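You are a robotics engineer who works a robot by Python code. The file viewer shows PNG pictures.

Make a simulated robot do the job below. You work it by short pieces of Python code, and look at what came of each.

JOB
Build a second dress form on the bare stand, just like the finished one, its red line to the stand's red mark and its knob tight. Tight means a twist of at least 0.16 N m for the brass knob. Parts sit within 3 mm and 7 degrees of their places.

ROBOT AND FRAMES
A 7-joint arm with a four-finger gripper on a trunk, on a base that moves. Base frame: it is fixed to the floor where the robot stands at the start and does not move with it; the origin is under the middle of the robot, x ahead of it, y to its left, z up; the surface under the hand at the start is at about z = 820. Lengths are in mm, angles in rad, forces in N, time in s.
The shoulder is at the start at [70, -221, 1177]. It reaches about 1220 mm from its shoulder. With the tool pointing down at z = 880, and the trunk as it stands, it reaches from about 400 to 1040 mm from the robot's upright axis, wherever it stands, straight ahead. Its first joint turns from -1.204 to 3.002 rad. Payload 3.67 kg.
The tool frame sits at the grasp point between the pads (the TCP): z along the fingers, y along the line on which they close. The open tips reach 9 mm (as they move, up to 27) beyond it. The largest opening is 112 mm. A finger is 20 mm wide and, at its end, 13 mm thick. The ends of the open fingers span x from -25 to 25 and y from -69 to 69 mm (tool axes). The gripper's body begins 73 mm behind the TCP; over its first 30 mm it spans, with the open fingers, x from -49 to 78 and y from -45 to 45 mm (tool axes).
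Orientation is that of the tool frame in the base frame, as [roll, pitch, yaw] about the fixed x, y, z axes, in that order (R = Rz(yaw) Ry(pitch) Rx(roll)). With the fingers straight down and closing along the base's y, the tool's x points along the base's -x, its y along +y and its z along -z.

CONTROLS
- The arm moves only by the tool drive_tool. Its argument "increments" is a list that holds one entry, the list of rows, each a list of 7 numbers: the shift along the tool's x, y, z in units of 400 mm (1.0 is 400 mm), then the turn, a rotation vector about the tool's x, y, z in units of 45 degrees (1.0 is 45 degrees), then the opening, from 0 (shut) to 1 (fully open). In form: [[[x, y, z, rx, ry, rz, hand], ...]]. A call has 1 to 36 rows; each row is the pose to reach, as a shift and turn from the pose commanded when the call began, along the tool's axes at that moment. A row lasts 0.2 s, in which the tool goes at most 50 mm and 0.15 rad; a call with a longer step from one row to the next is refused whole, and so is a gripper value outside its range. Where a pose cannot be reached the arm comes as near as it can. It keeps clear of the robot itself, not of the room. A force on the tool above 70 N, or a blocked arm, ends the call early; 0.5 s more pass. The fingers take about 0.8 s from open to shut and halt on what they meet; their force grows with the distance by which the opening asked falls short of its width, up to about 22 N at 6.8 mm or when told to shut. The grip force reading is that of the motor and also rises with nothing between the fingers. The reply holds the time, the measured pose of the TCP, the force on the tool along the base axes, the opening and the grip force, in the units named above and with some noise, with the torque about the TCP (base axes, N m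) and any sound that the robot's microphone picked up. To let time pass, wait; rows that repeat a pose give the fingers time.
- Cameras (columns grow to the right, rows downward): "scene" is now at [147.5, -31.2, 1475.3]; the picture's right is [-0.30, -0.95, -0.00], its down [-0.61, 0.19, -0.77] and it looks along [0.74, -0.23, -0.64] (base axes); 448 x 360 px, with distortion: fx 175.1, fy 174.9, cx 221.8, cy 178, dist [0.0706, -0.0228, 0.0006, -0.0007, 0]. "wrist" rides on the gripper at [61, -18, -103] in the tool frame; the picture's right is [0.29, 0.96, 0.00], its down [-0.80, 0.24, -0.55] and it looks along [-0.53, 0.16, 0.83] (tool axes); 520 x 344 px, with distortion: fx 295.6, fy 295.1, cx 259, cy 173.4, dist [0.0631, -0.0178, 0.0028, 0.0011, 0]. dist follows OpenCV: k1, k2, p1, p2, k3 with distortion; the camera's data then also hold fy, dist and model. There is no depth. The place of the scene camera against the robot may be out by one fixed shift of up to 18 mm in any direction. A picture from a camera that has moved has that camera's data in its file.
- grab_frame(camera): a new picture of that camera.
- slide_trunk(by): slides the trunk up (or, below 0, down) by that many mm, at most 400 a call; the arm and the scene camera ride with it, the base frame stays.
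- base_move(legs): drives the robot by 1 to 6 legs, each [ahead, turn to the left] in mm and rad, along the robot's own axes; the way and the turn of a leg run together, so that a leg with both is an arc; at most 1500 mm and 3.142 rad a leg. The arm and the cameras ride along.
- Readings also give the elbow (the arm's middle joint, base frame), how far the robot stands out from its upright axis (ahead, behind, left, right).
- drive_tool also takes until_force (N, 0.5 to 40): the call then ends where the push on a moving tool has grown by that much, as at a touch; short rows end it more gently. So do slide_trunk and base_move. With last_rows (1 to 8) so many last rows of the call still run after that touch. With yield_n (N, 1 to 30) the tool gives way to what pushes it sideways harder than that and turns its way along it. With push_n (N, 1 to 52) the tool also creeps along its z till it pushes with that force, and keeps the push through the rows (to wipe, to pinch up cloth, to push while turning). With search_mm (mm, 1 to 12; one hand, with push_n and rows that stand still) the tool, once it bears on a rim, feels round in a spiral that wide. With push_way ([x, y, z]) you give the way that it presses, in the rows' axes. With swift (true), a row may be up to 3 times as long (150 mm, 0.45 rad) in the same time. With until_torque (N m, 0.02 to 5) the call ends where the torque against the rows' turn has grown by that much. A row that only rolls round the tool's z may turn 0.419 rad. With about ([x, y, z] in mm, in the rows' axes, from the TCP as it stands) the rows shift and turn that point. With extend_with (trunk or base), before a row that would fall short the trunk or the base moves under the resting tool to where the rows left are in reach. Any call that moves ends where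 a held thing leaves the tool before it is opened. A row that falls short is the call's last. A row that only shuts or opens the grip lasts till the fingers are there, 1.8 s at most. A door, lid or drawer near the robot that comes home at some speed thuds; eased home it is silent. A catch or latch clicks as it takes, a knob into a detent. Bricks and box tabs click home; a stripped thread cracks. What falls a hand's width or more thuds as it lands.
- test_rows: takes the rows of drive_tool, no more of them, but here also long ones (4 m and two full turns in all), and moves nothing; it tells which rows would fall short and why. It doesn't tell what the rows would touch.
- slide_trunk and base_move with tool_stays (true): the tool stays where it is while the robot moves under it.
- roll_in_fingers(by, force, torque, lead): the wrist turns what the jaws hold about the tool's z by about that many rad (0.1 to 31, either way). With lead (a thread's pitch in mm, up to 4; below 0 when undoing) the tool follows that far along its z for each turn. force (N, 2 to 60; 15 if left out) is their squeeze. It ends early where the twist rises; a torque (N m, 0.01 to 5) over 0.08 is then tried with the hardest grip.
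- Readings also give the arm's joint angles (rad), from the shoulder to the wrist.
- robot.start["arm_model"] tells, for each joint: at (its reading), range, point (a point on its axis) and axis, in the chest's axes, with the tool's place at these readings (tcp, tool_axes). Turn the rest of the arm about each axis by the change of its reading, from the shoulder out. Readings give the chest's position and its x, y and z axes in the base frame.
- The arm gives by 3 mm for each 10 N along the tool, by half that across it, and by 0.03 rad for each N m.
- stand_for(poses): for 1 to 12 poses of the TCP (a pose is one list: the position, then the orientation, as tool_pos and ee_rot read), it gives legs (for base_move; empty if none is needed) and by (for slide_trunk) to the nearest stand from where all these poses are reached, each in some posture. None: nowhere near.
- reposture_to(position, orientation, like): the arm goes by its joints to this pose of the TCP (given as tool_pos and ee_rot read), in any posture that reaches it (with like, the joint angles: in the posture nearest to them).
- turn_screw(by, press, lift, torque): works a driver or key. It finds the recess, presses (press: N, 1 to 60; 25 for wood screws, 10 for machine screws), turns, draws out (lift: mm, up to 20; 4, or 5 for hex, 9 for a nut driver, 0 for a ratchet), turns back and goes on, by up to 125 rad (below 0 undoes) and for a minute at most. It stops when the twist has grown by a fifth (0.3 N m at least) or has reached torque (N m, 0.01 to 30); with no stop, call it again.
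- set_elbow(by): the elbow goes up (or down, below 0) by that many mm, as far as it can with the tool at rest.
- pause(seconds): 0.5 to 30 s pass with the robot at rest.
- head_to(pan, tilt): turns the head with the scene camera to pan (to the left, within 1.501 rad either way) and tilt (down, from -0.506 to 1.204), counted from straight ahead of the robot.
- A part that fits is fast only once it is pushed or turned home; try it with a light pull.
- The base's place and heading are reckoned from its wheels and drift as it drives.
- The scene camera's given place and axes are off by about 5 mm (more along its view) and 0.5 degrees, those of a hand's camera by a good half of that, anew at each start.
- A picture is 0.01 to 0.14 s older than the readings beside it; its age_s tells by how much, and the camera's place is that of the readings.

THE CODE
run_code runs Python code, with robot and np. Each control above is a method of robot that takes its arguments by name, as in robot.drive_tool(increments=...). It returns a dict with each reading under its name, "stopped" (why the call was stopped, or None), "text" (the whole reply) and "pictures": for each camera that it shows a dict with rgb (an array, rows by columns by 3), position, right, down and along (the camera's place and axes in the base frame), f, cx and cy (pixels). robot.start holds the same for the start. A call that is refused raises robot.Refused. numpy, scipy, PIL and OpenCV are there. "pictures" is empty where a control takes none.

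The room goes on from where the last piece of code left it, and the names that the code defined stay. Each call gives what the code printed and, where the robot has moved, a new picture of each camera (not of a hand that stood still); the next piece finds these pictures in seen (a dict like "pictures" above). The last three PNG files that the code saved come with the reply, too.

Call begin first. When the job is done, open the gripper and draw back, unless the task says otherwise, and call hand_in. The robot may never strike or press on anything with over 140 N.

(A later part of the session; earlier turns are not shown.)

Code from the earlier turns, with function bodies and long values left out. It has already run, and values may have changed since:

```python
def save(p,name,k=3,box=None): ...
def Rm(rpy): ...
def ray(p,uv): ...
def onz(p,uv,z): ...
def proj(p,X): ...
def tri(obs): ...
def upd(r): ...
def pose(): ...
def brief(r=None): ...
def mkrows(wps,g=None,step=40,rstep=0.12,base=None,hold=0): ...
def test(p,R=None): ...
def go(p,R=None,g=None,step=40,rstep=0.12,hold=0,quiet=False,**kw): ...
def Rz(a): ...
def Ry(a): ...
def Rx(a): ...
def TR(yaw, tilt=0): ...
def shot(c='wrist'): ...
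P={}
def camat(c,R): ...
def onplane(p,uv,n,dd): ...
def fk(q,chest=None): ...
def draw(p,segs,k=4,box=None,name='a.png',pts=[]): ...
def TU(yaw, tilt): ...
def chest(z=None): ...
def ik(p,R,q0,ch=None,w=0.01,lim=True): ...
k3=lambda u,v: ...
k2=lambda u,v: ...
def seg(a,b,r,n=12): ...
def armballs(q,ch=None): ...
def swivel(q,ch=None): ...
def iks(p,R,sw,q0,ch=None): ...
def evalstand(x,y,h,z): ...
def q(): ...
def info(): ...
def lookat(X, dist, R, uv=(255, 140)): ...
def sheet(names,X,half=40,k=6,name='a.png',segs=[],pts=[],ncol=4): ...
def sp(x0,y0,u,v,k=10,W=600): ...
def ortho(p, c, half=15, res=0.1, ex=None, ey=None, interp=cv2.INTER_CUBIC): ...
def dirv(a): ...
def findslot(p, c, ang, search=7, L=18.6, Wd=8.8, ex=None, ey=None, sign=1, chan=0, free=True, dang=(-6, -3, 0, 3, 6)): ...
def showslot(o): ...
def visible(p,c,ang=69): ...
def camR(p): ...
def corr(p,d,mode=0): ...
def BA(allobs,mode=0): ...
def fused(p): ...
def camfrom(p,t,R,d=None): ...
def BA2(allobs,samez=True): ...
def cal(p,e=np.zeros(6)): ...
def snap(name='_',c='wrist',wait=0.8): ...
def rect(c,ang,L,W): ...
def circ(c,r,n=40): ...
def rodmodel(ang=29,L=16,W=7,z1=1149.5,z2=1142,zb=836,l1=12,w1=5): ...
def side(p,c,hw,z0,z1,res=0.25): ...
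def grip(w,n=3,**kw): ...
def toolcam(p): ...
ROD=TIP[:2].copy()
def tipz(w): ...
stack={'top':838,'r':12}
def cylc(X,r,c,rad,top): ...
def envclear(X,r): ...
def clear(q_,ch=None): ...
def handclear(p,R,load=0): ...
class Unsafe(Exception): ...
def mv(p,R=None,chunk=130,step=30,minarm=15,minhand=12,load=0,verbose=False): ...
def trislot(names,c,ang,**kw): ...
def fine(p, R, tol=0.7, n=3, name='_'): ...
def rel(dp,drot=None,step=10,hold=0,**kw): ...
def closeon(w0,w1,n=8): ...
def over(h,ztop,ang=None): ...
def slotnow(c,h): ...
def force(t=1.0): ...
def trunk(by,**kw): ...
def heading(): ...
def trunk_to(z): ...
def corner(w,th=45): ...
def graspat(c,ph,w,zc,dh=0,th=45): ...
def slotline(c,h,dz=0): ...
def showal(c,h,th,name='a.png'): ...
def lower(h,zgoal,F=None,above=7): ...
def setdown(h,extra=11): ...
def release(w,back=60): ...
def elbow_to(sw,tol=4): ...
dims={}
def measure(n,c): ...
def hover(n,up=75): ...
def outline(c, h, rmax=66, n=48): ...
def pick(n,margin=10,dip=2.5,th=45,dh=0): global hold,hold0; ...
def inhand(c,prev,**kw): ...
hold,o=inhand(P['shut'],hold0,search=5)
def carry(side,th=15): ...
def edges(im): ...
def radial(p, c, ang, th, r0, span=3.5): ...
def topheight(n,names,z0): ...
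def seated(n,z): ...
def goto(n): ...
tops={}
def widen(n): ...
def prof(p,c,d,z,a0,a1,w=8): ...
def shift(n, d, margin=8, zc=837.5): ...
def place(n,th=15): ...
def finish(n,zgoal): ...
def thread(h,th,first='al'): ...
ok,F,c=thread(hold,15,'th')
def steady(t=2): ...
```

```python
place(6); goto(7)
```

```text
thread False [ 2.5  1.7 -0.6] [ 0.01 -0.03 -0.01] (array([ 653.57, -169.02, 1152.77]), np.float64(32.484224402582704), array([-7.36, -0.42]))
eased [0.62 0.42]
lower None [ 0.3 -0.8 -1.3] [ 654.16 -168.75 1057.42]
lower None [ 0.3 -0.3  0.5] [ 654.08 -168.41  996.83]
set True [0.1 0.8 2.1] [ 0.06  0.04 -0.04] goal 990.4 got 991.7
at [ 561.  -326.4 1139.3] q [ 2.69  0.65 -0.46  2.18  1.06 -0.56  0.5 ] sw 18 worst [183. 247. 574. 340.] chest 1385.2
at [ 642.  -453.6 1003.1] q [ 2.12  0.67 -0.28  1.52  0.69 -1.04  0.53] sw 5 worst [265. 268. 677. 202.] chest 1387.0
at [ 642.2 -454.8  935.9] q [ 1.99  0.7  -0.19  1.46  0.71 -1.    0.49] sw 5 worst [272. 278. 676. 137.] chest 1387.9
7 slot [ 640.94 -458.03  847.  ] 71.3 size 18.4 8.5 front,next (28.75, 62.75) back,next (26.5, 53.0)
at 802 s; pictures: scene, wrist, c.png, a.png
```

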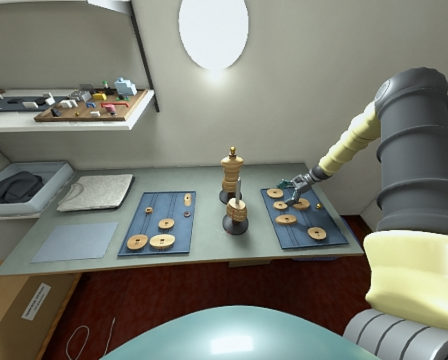

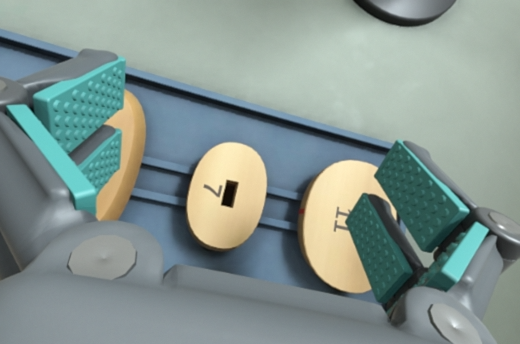

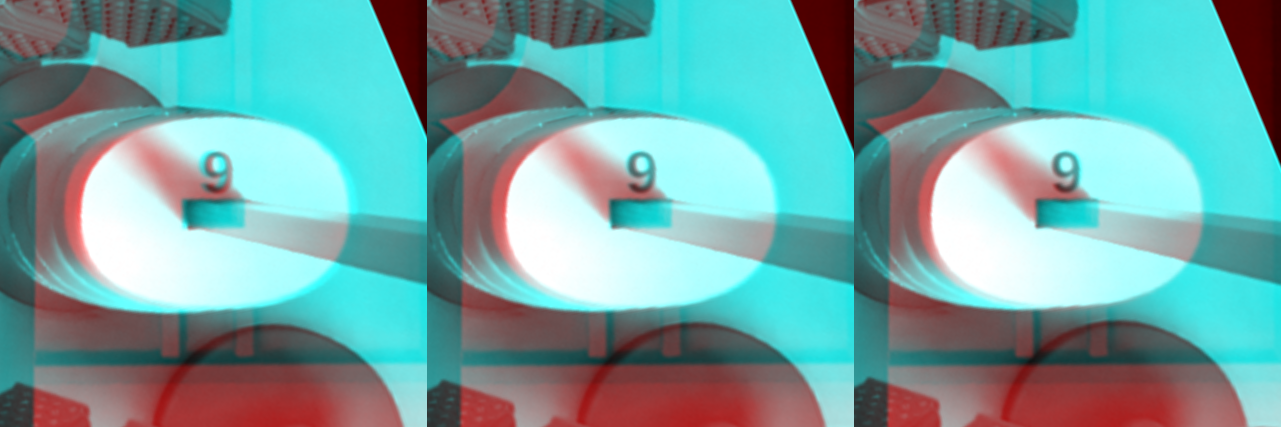

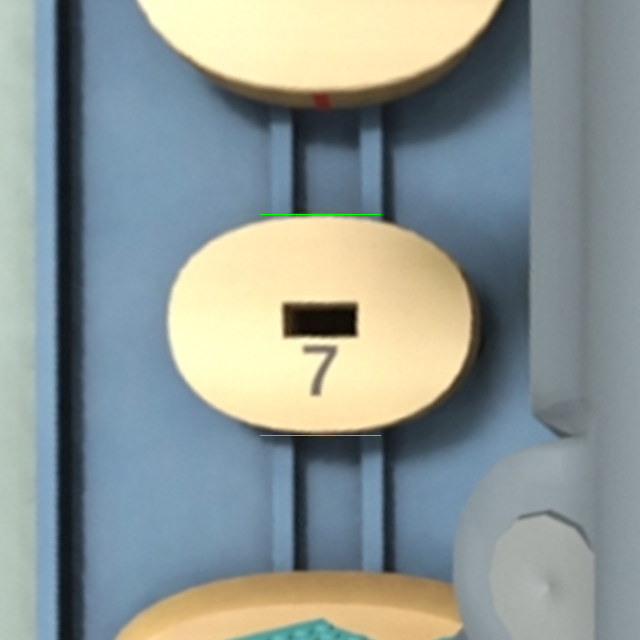

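```python
stack['top']=991.0
tops[7]=dims[7]; dims[7]=(29.3,28.2); pick(7,margin=12,dip=0)
if steady(): carry('R')
```

```text
at [ 639.1 -458.   894.7] q [ 1.9   0.72 -0.14  1.4   0.72 -1.    0.47] sw 5 worst [275. 284. 676.  96.] chest 1387.9
fine err [-0.36  0.02 -0.76] [ 2.3 -0.9  1. ] F [-0.4, 0.0, -0.2]
seen shift [0.65 0.84 0.  ] move [  0.29   0.86 -25.76]
corner z 832.4 centre offset in tool [-14.82   0.85  14.35] F [0.0, -0.6, -0.5]
t 810.7 pos [640.0, -456.2, 867.6] rot [-3.136, -0.788, 1.248] F [-0.5, -0.4, 0.3] M [0.01, 0.01, 0.0] open 56.0 21.9 stop None q [1.836, 0.712, -0.12, 1.365, 0.738, -1.009, 0.452]
in hand shift [-0.38 -0.85  0.22] size [18.75  8.75] con 154
lift None [-0.3, -0.7, 0.4] 56.0
in hand shift [-0.07 -0.02 -0.  ] size [18.75  8.75] con 151
in hand shift [-0.07 -0.03  0.  ] size [18.75  8.75] con 150
at [ 639.4 -456.4  979.8] q [ 2.09  0.69 -0.25  1.51  0.68 -1.02  0.52] sw 6 worst [284. 282. 680. 179.] chest 1383.3
at [ 541.7 -341.8 1232.1] q [ 2.82  0.46 -0.59  2.2   0.99 -0.76  0.65] sw 10 worst [272. 279. 659. 264.] chest 1385.6
at [ 655.5 -168.3 1228.3] q [ 2.71  0.43 -0.1   2.3   1.83 -0.33  0.32] sw 20 worst [134. 198. 446. 427.] chest 1385.3
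at [ 654.4 -167.1 1200.2] q [ 2.65  0.4  -0.11  2.3   1.9  -0.39  0.23] sw 17 worst [111. 184. 445. 401.] chest 1386.9
fine err [ 0.51 -0.47 -0.02] [ 0.9 -2.  -1.8] F [-0.5, 0.2, 0.3]
(array([ 653.71, -167.98, 1180.52]), np.float64(32.70085312453074), array([2.03, 0.86])) opening 56.0
at 828 s; pictures: scene, wrist, b.png, a.png
```

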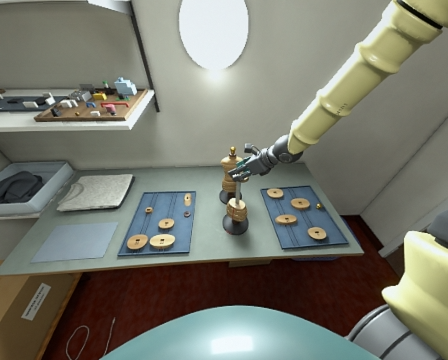

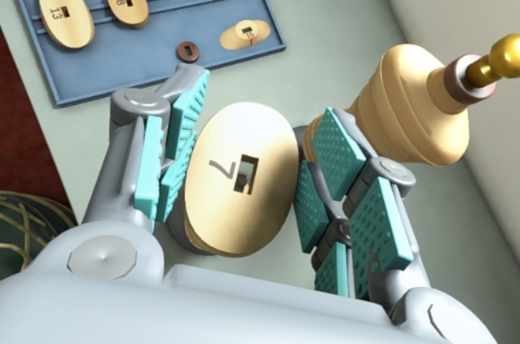

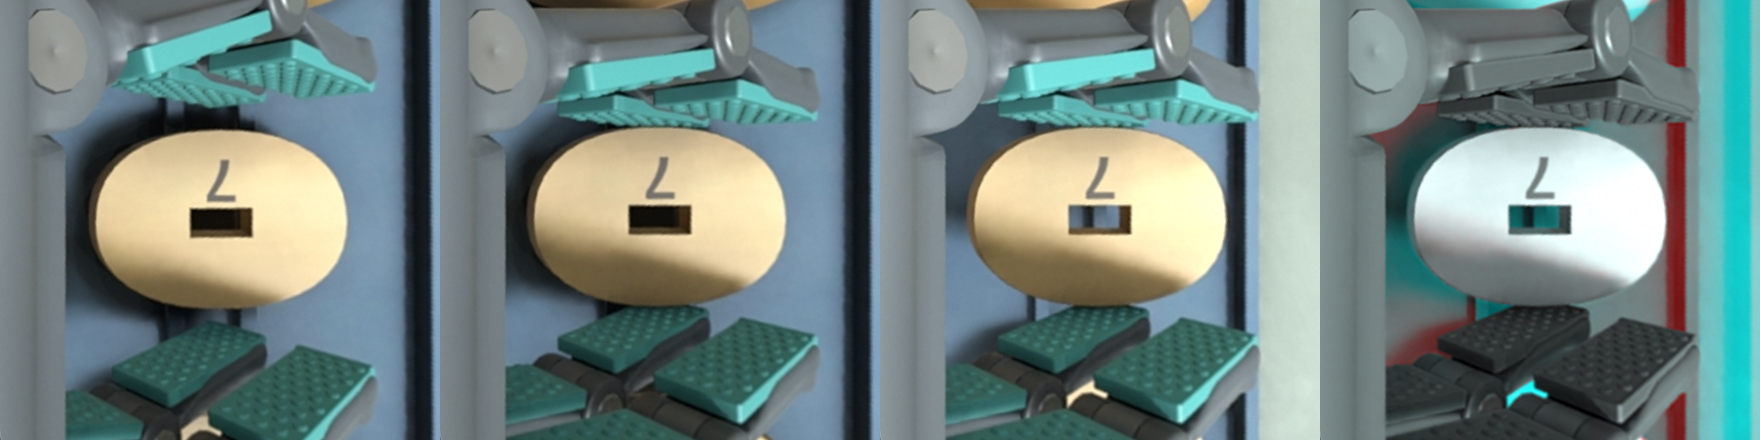

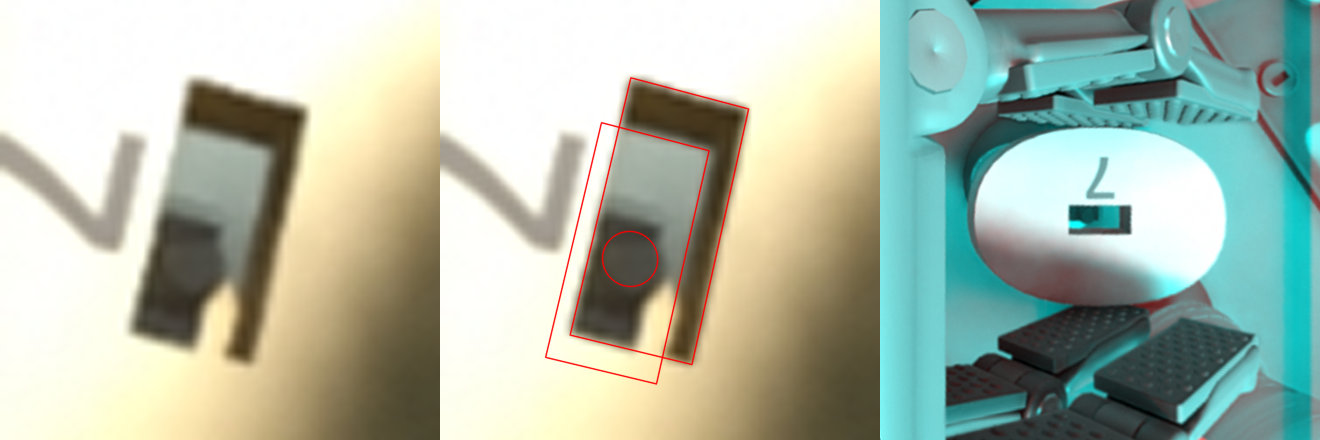

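```python
place(7); goto(8)
```

```text
thread False [ 0.3 -0.3 -0.9] [-0.01 -0.01 -0.02] (array([ 654.3 , -168.97, 1152.27]), np.float64(32.81715042232072), array([2.09, 1.77]))
lower None [ 0.2 -0.2 -1.2] [ 654.23 -167.75 1057.11]
lower None [ 1.5 -1.  -0.3] [ 654.96 -168.35 1012.47]
eased [ 0.38 -0.25]
set True [-0.1  0.   1.8] [-0.03  0.   -0.03] goal 1006.0 got 1005.4
at [ 628.9  -21.4 1229.2] q [ 2.68  0.24  0.09  2.39  1.97 -0.41  0.23] sw 15 worst [130. 222. 359. 412.] chest 1385.7
at [ 700.1  171.6 1118.6] q [ 2.35 -0.05  0.33  2.12  2.09 -0.48  0.15] sw 12 worst [144. 229. 207. 318.] chest 1384.0
swivel 12 clear [169. 240. 207. 318.] elbow [484.9, -72.2, 1725.1] chest z 1384.0
at [ 770.8  190.1 1022.1] q [ 2.09 -0.03  0.36  1.85  1.77 -0.42  0.28] sw 18 worst [145. 185. 187. 220.] chest 1383.6
at [793.5 173.8 974.3] q [ 1.99 -0.03  0.33  1.75  1.73 -0.43  0.29] sw 18 worst [122. 158. 198. 174.] chest 1386.1
at [793.6 176.3 937.5] q [ 1.93 -0.04  0.31  1.71  1.78 -0.45  0.23] sw 18 worst [110. 155. 212. 137.] chest 1385.5
8 slot [792.5  173.96 847.5 ] 66.8 size 18.6 8.6 front,next (30.5, 61.0) back,next (26.75, 80.25)
at 869 s; pictures: scene, wrist, c.png, a.png
```

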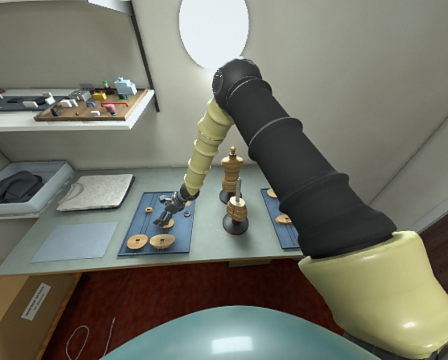

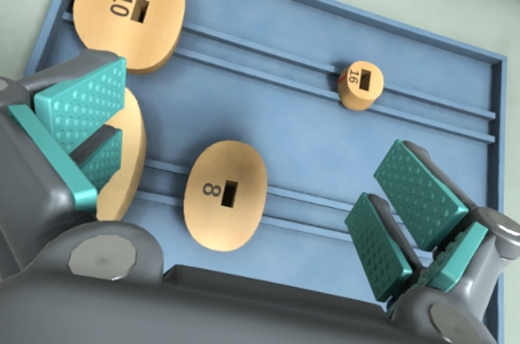

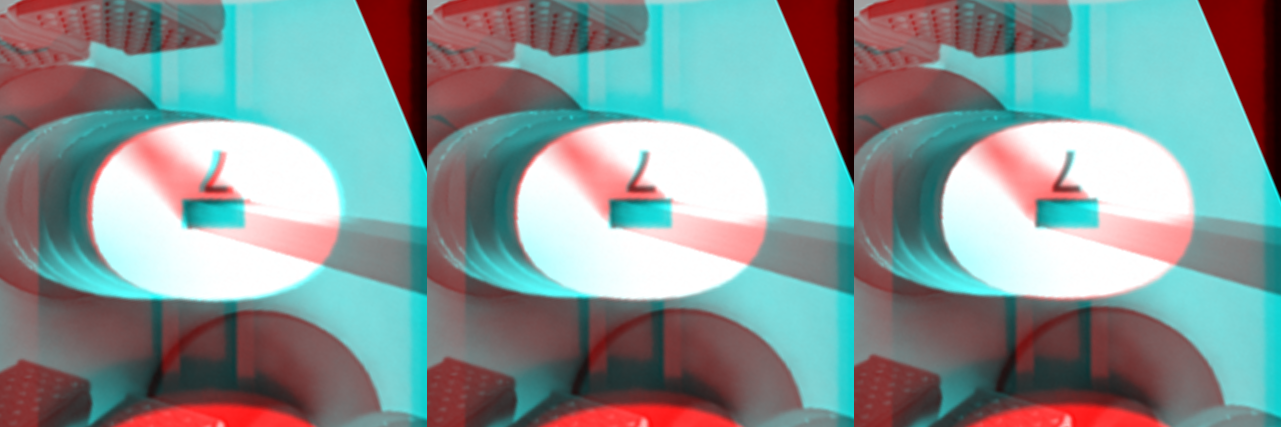

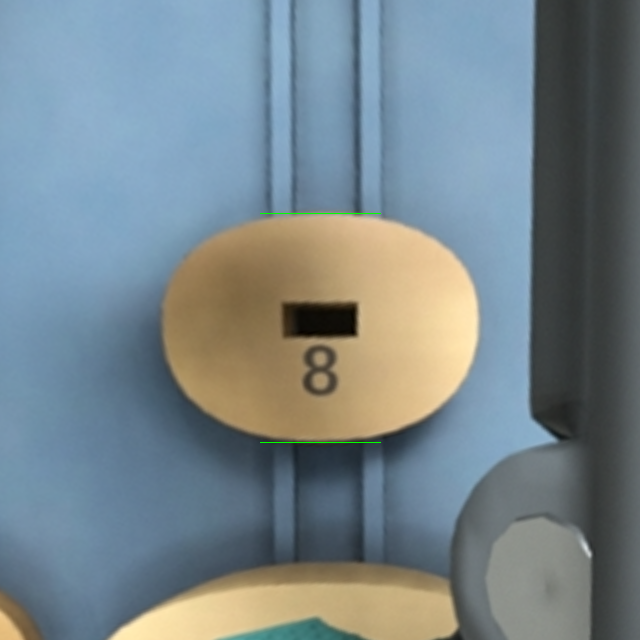

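```python
tops[8]=dims[8]; dims[8]=(30.0,26.3); pick(8,margin=12,dip=-1)
if steady(): carry('L')
```

```text
at [790.3 174.6 895.4] q [ 1.85 -0.05  0.3   1.67  1.8  -0.46  0.18] sw 18 worst [ 97. 151. 227.  94.] chest 1385.8
fine err [-0.83 -0.33 -0.39] [ 2.5  3.7 -6.1] F [-0.1, -0.3, 0.2]
seen shift [-0.4  -0.92  0.  ] move [ -1.23  -1.25 -25.39]
corner z 833.1 centre offset in tool [-14.76  -1.02  14.76] F [-0.7, 0.0, 0.3]
t 877.6 pos [791.4, 174.3, 869.5] rot [3.136, -0.785, 1.176] F [-0.5, 0.8, 1.4] M [0.0, 0.02, 0.02] open 55.9 21.2 stop None q [1.806, -0.047, 0.291, 1.628, 1.799, -0.469, 0.155]
in hand shift [0.22 0.78 0.01] size [18.75  8.75] con 95
lift None [-0.6, 0.6, -0.5] 55.9
in hand shift [-0.03 -0.02 -0.  ] size [18.75  8.75] con 71
in hand shift [-0.03 -0.03 -0.01] size [18.75  8.75] con 72
at [792.3 174.1 981. ] q [ 2.01 -0.03  0.32  1.76  1.72 -0.45  0.29] sw 17 worst [121. 159. 200. 180.] chest 1384.8
at [ 759.6  188.1 1038.9] q [ 2.13 -0.03  0.35  1.89  1.8  -0.43  0.25] sw 17 worst [147. 190. 189. 236.] chest 1383.6
at [ 699.4  172.1 1130.2] q [ 2.36 -0.03  0.35  2.13  2.06 -0.46  0.17] sw 13 worst [174. 242. 203. 330.] chest 1385.0
at [ 631.1  -21.7 1235. ] q [ 2.69  0.28  0.1   2.39  1.94 -0.38  0.24] sw 17 worst [151. 232. 272. 383.] chest 1384.2
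at [ 653.4 -166.8 1226.8] q [ 2.72  0.44 -0.1   2.31  1.83 -0.33  0.3 ] sw 20 worst [133. 198. 401. 426.] chest 1383.3
at [ 654.  -165.7 1201.7] q [ 2.65  0.4  -0.11  2.31  1.93 -0.41  0.2 ] sw 17 worst [112. 186. 446. 401.] chest 1384.4
fine err [-0.17  1.53  0.74] [ 1.6 -0.  -2.5] F [0.9, 0.6, -0.2]
(array([ 654.43, -169.99, 1179.77]), np.float64(32.744746484884594), array([0.03, 1.57])) opening 55.9
at 897 s; pictures: scene, wrist, b.png, a.png
```

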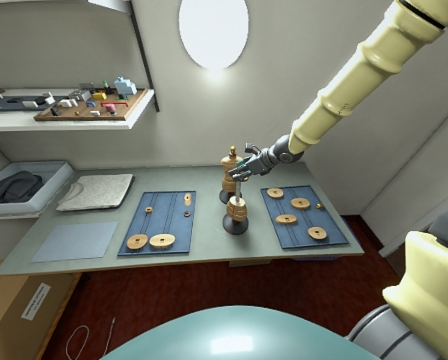

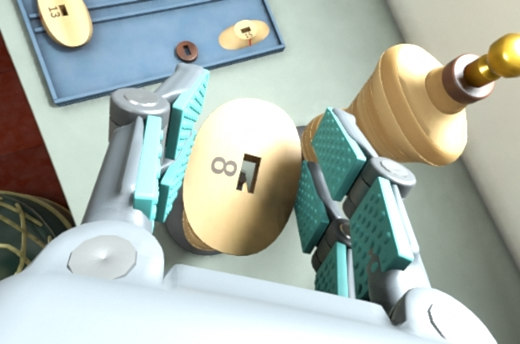

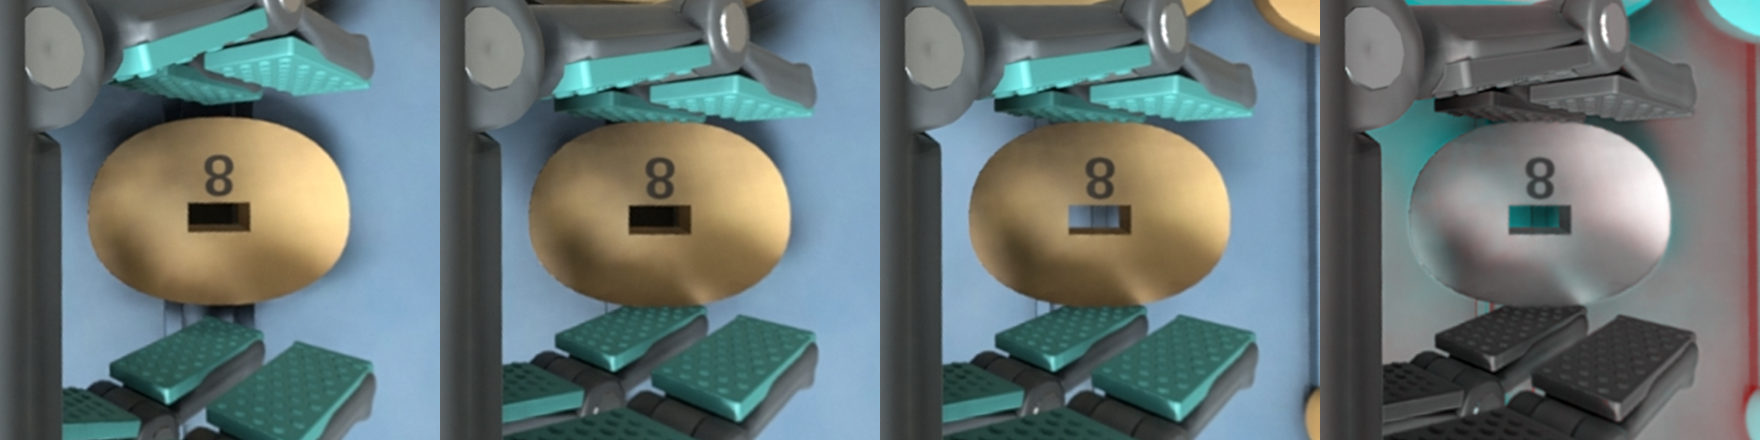

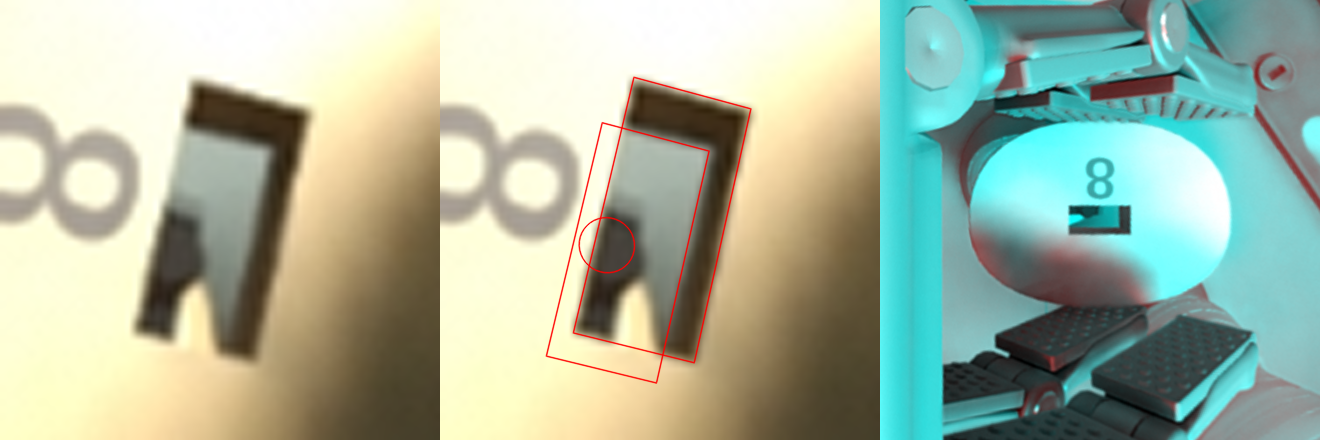

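```python
place(8); p=snap('sc8','scene',0); uv=np.round(proj(p,[*ROD,960])).astype(int); save(p,'b.png',8,(uv[0]-35,uv[1]-55,uv[0]+35,uv[1]+40)); goto(9)
```

```text
thread False [-0.8 -0.2 -0.1] [-0.01 -0.01  0.01] (array([ 653.67, -167.78, 1152.9 ]), np.float64(32.76457784520025), array([0.45, 2.32]))
lower None [-0.5  0.2 -0.6] [ 654.14 -167.96 1057.22]
lower None [-1.  -0.9 -0.3] [ 653.59 -167.39 1030.37]
set True [-1.3 -1.7  0. ] [-0.03  0.02  0.01] goal 1021.0 got 1021.1
at [ 559.2 -329.9 1133.1] q [ 2.62  0.58 -0.48  2.17  1.17 -0.65  0.41] sw 11 worst [180. 247. 572. 332.] chest 1384.5
at [ 426.7 -502.8 1001.6] q [ 2.33  0.79 -0.64  1.76  0.67 -1.05  0.22] sw -3 worst [315. 370. 720. 201.] chest 1382.7
at [ 425.2 -507.5  937. ] q [ 2.2   0.86 -0.53  1.69  0.66 -1.    0.21] sw -1 worst [393. 466. 730. 136.] chest 1383.1
9 slot [ 426.09 -509.27  847.  ] 71.3 size 18.5 8.5 front,next (35.75, 80.0) back,next (28.25, 80.25)
at 933 s; pictures: scene, wrist, c.png, b.png, a.png
```

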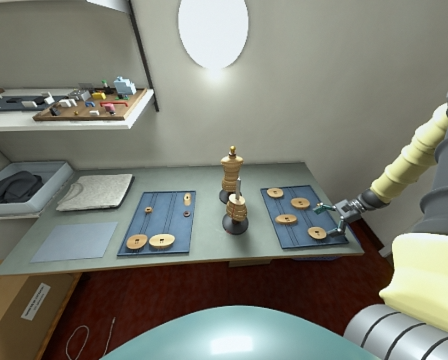

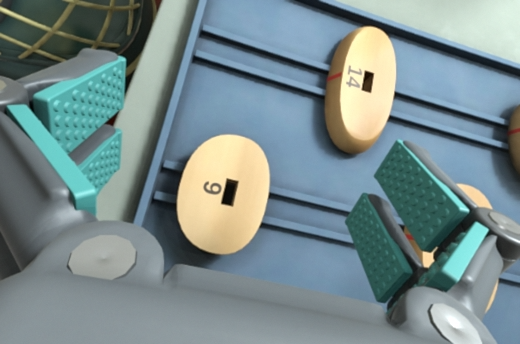

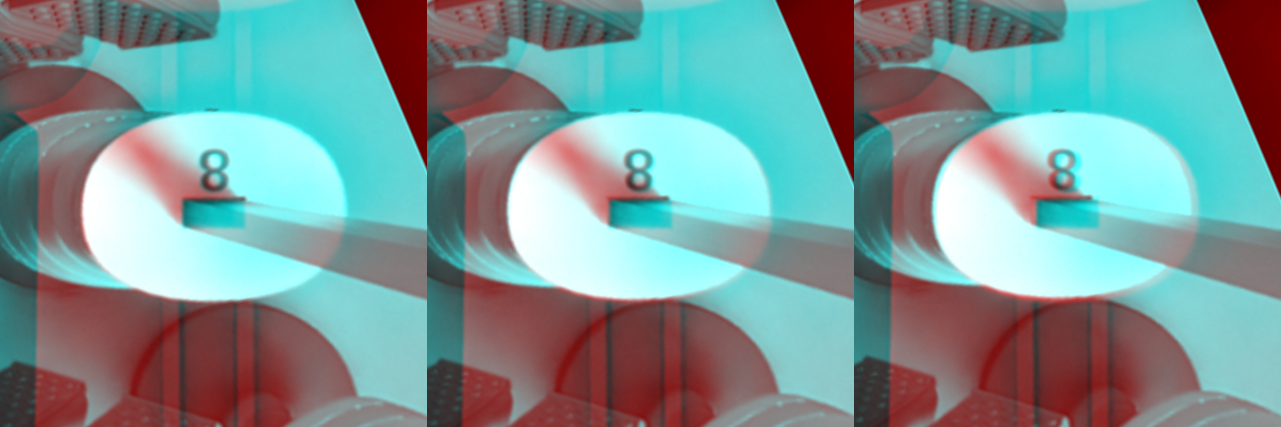

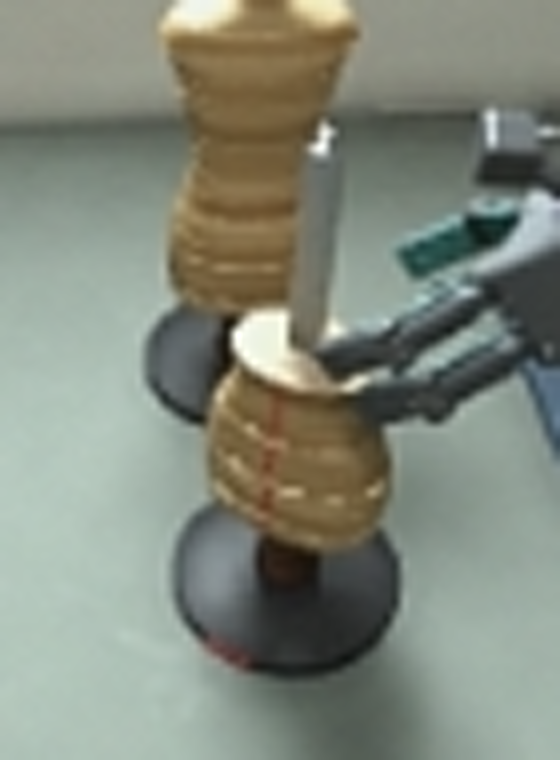

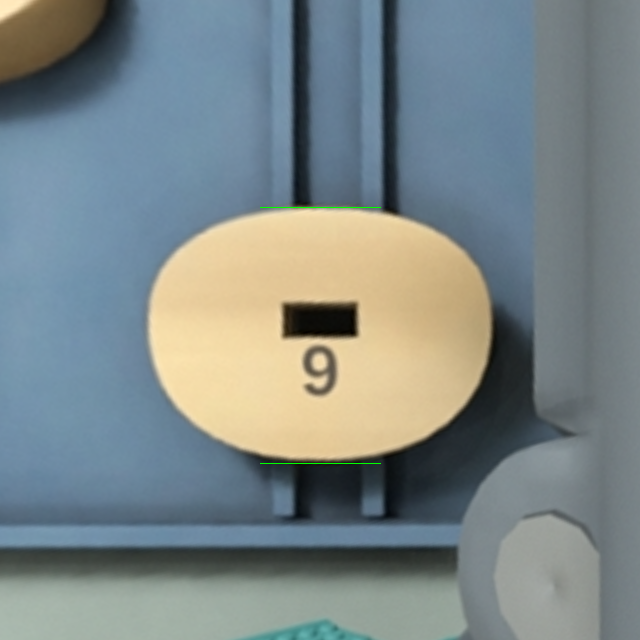

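```python
stack['top']=1020.8
tops[9]=dims[9]; dims[9]=(35.3,27.8); pick(9,margin=11,dip=-5.3)
if steady(): carry('R')
```

```text
at [ 424.  -504.   901.6] q [ 2.11  0.9  -0.46  1.65  0.66 -0.98  0.2 ] sw -1 worst [390. 465. 730. 102.] chest 1384.3
fine err [ 1.07 -0.56  0.17] [ 3.  -6.7 -0.5] F [0.3, 0.4, 0.4]
seen shift [-0.65 -0.36  0.  ] move [  0.42  -0.92 -24.83]
corner z 838.5 centre offset in tool [-18.57   0.31  18.28] F [0.0, -0.3, 0.5]
t 944.6 pos [421.7, -507.3, 873.4] rot [-3.136, -0.779, 1.243] F [0.4, 0.1, -0.4] M [0.04, -0.02, -0.01] open 62.0 20.7 stop None q [2.032, 0.922, -0.4, 1.606, 0.665, -0.972, 0.185]
in hand shift [ 0.18 -0.38 -0.03] size [18.75  8.75] con 52
lift None [-0.2, 0.7, -0.2] 62.0
in hand shift [-0.01 -0.08 -0.35] size [18.75  8.75] con 36
in hand shift [-0.01 -0.09 -0.3 ] size [18.75  8.75] con 36
at [ 420.8 -508.4  980.2] q [ 2.29  0.82 -0.61  1.74  0.65 -1.03  0.22] sw -2 worst [398. 469. 729. 181.] chest 1384.3
at [ 541.3 -338.  1244.3] q [ 2.77  0.36 -0.63  2.2   1.08 -0.85  0.59] sw 3 worst [290. 328. 655. 270.] chest 1385.1
at [ 654.  -166.2 1230.5] q [ 2.7   0.25 -0.19  2.3   1.76 -0.51  0.46] sw 8 worst [138. 200. 446. 432.] chest 1386.2
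at [ 653.4 -166.2 1205.1] q [ 2.64  0.24 -0.19  2.31  1.84 -0.55  0.37] sw 7 worst [117. 188. 446. 406.] chest 1386.2
fine err [-0.61 -0.27 -0.02] [ 4.2 -5.  -0.5] F [0.3, 0.4, 0.1]
(array([ 654.74, -168.27, 1180.52]), np.float64(32.62857702495617), array([5.02, 4.25])) opening 62.0
at 964 s; pictures: scene, wrist, b.png, a.png
```

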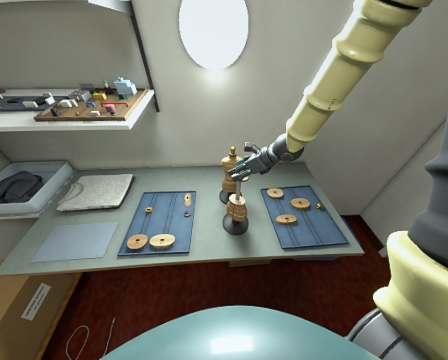

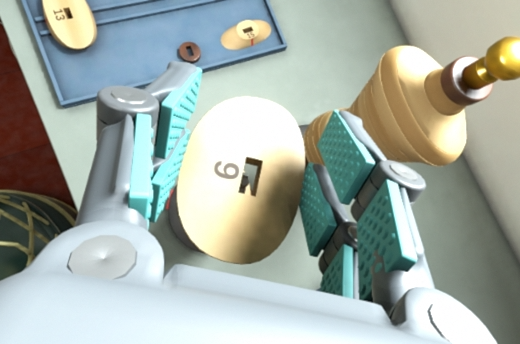

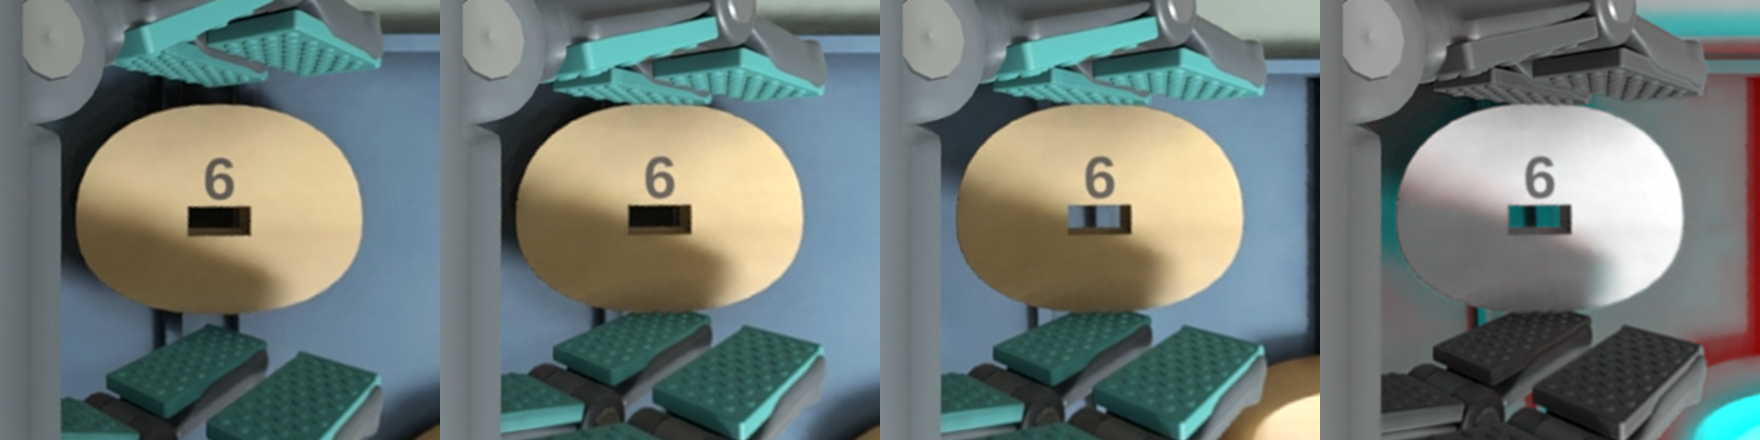

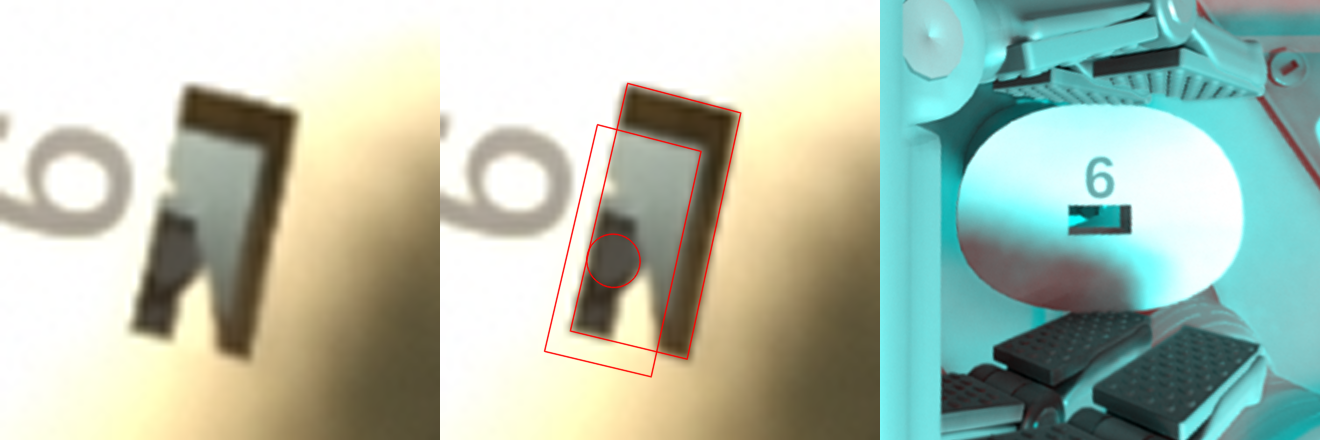

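```python
place(9); goto(10)
```

```text
thread False [ 0.6  0.1 -0.1] [ 0.02 -0.05  0.01] (array([ 653.65, -168.75, 1151.06]), np.float64(32.63938187824823), array([5.3 , 5.22]))
lower None [-0.2 -0.1  0.1] [ 654.38 -169.37 1058.01]
lower None [ 0.   1.1 -0.2] [ 653.08 -168.49 1042.45]
set False [0.1 1.4 1.8] [ 0.05 -0.03  0.01] goal 1035.8 got 1034.7
at [ 630.   -20.6 1230.6] q [ 2.69  0.11  0.02  2.39  1.89 -0.56  0.36] sw 6 worst [133. 226. 358. 415.] chest 1382.7
at [ 698.3  167.8 1121.4] q [ 2.38 -0.14  0.27  2.13  2.03 -0.57  0.26] sw 5 worst [145. 229. 207. 322.] chest 1384.2
swivel 5 clear [168. 239. 207. 322.] elbow [473.5, -30.9, 1735.5] chest z 1384.2
at [ 770.6  190.3 1021.3] q [ 2.13 -0.16  0.24  1.85  1.83 -0.56  0.33] sw 8 worst [150. 187. 185. 220.] chest 1383.8
at [757.  321.6 975.5] q [ 2.   -0.21  0.45  1.75  2.15 -0.38  0.04] sw 20 worst [194. 243. 165. 175.] chest 1383.7
at [753.8 321.8 936.4] q [ 1.93 -0.22  0.43  1.72  2.16 -0.39  0.  ] sw 21 worst [226. 278. 177. 137.] chest 1383.3
10 slot [753.68 318.29 847.5 ] 66.6 size 18.5 8.5 front,next (42.25, 80.0) back,next (30.25, 80.25)
at 1002 s; pictures: scene, wrist, c.png, a.png
```

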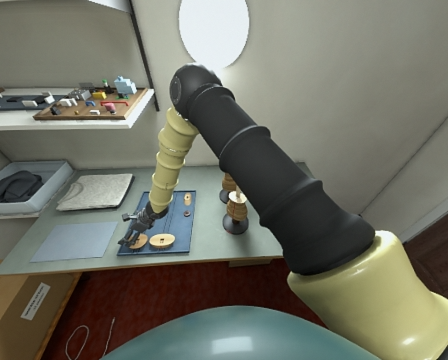

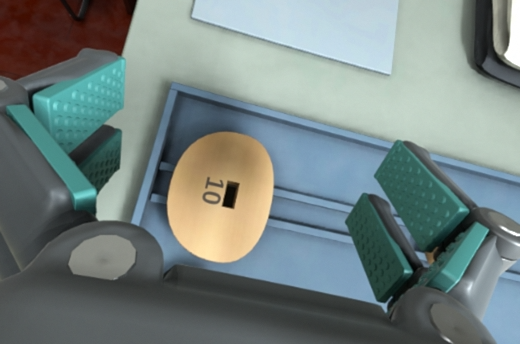

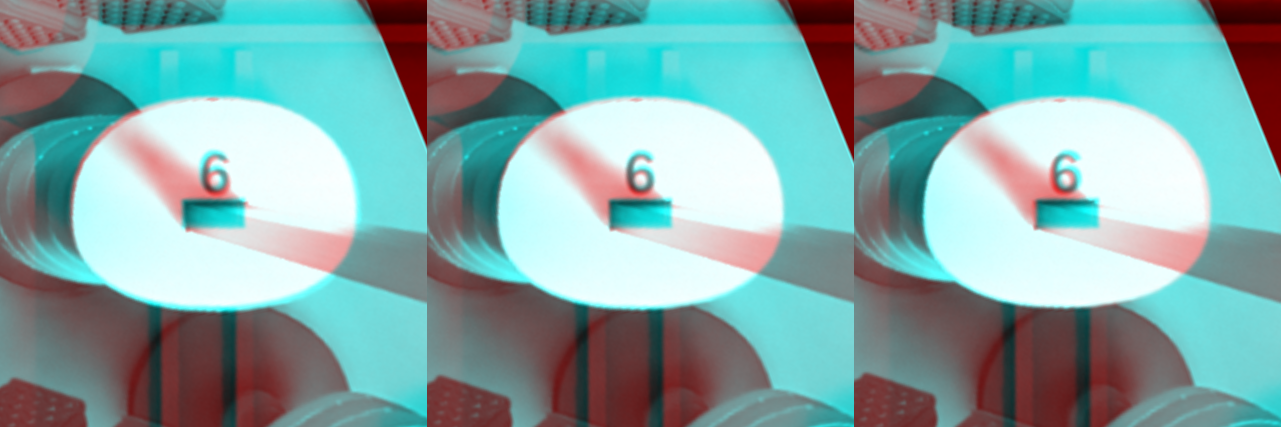

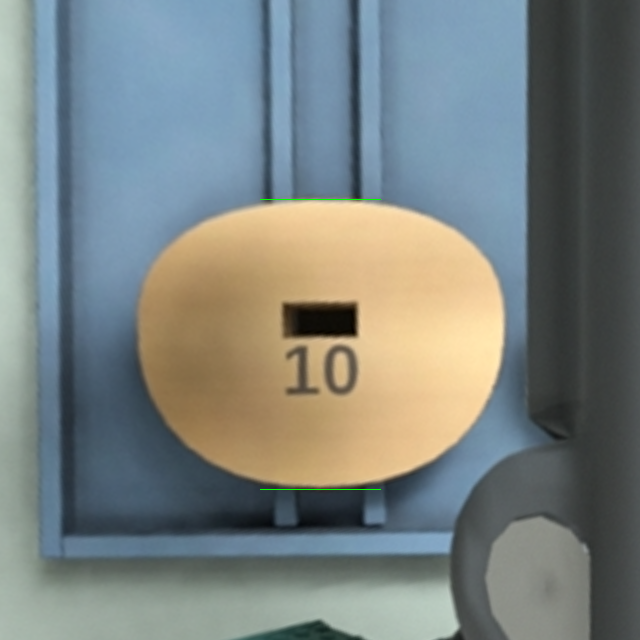

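```python
tops[10]=dims[10]; dims[10]=(41.8,29.8); pick(10,margin=11,dip=-5.0)
if steady(): carry('L')
```

```text
at [749.2 322.9 898. ] q [ 1.85 -0.21  0.43  1.68  2.24 -0.39 -0.11] sw 23 worst [213. 268. 186.  99.] chest 1387.3
fine err [0.11 0.66 0.52] [-1.1  2.4  0.8] F [-0.4, -0.2, 1.1]
seen shift [-0.15 -0.26  0.  ] move [ -0.04   0.39 -24.48]
corner z 838.2 centre offset in tool [-18.89   0.27  15.28] F [-0.3, 0.1, 1.0]
t 1010.3 pos [749.4, 322.2, 872.2] rot [3.14, -0.788, 1.164] F [-0.6, -0.5, 1.7] M [-0.04, -0.06, 0.01] open 71.2 21.7 stop None q [1.799, -0.223, 0.407, 1.641, 2.231, -0.41, -0.122]
in hand shift [ 0.27 -0.28 -0.01] size [18.75  8.75] con 86
lift None [0.1, 0.0, -0.1] 71.2
in hand shift [ 0.   -0.02 -0.69] size [18.75  8.75] con 10
in hand shift [-0.   -0.02 -0.65] size [18.75  8.75] con 9
at [750.2 322.1 979.5] q [ 1.99 -0.16  0.5   1.77  2.22 -0.34 -0.08] sw 24 worst [234. 284. 170. 179.] chest 1383.4
at [ 760.3  190.3 1039.9] q [ 2.02  0.19  0.56  1.89  1.88 -0.17  0.01] sw 35 worst [132. 181. 178. 208.] chest 1385.0
at [ 700.3  170.  1131.5] q [ 2.31  0.1   0.44  2.13  2.18 -0.33 -0.04] sw 22 worst [174. 242. 202. 331.] chest 1384.8
at [ 629.1  -20.4 1239. ] q [ 2.67  0.43  0.2   2.4   2.17 -0.22 -0.04] sw 27 worst [151. 232. 272. 384.] chest 1384.4
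at [ 654.2 -160.5 1230.1] q [ 2.73  0.61  0.    2.31  2.07 -0.15 -0.01] sw 32 worst [134. 200. 397. 428.] chest 1384.0
at [ 653.2 -162.  1204.4] q [ 2.67  0.56 -0.02  2.31  2.11 -0.23 -0.04] sw 28 worst [111. 186. 441. 402.] chest 1382.1
fine err [ 0.46  0.35 -0.3 ] [ 0.7 -0.5 -3.8] F [-0.2, 0.0, -1.0]
(array([ 653.81, -168.79, 1180.81]), np.float64(32.819822916583114), array([0.52, 0.71])) opening 71.2
at 1031 s; pictures: scene, wrist, b.png, a.png
```

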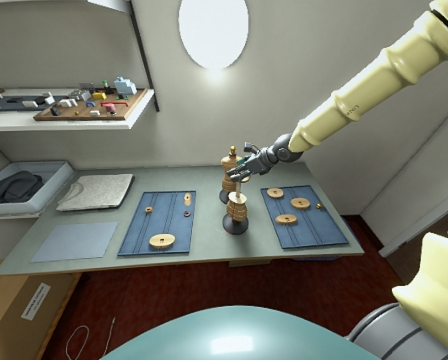

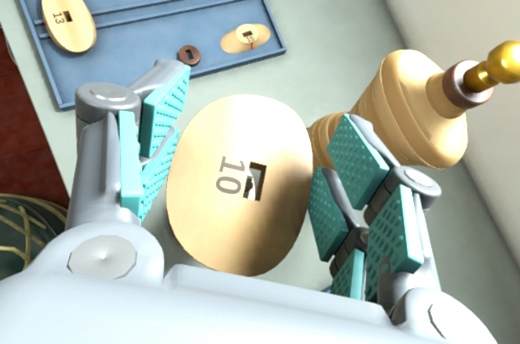

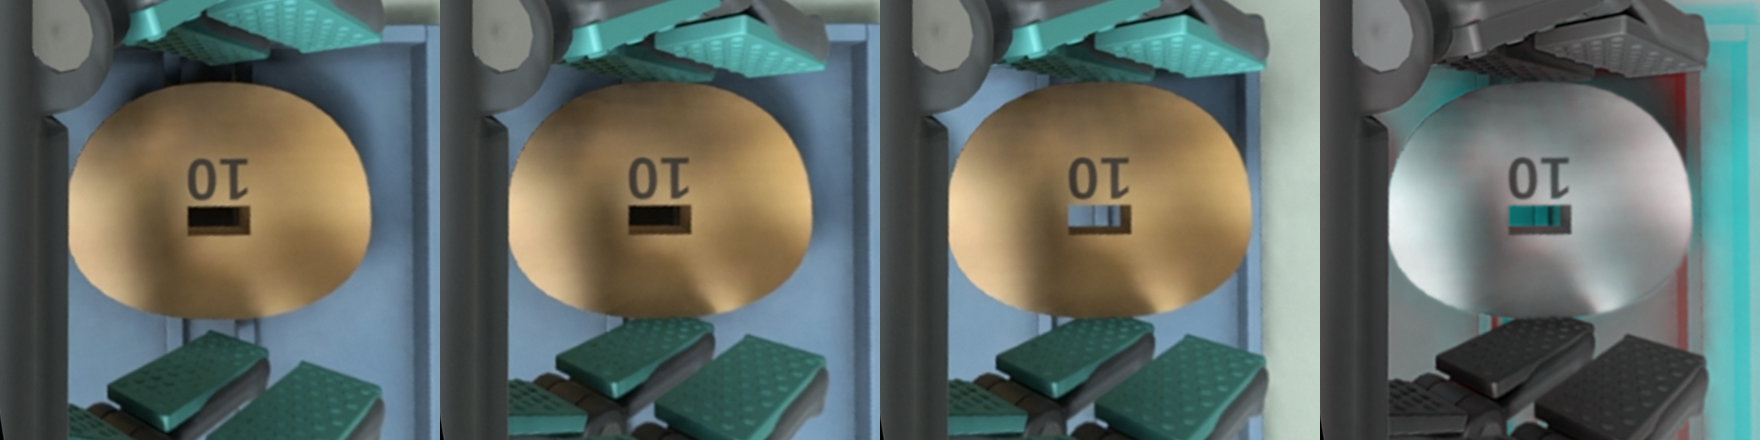

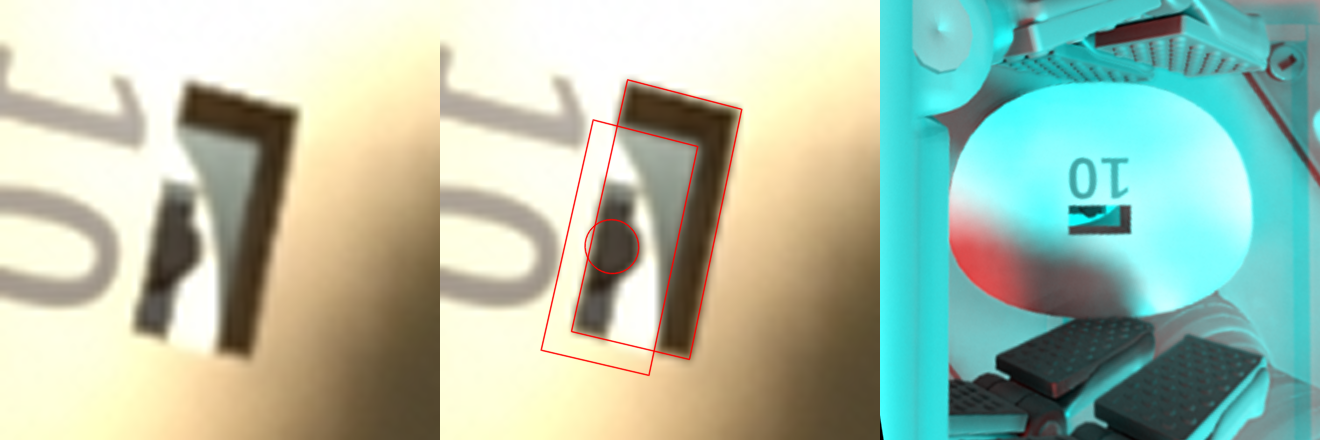

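```python
place(10); goto(11)
```

```text
thread False [-0.1  0.7 -0.9] [ 0.02 -0.03 -0.01] (array([ 654.39, -168.87, 1152.81]), np.float64(32.820455206077234), array([0.66, 2.33]))
lower None [ 0.8 -0.4  0.5] [ 653.41 -168.5  1058.75]
set True [-0.3  1.3  1.2] [ 0.04 -0.04 -0.02] goal 1050.8 got 1050.4
at [ 558.8 -340.1 1133.3] q [ 2.68  0.67 -0.47  2.16  1.04 -0.58  0.51] sw 17 worst [176. 245. 561. 333.] chest 1385.4
at [ 735.8 -486.2  999. ] q [ 1.96  0.61 -0.19  1.23  0.72 -1.17  0.66] sw 2 worst [238. 249. 643. 200.] chest 1388.7
at [ 738.7 -486.1  938.7] q [ 1.83  0.63 -0.13  1.15  0.74 -1.16  0.64] sw 2 worst [303. 261. 641. 139.] chest 1388.7
11 slot [ 736.12 -488.56  847.  ] 71.3 size 18.4 8.4 front,next (43.75, 80.0) back,next (32.0, 80.25)
at 1067 s; pictures: scene, wrist, c.png, a.png
```

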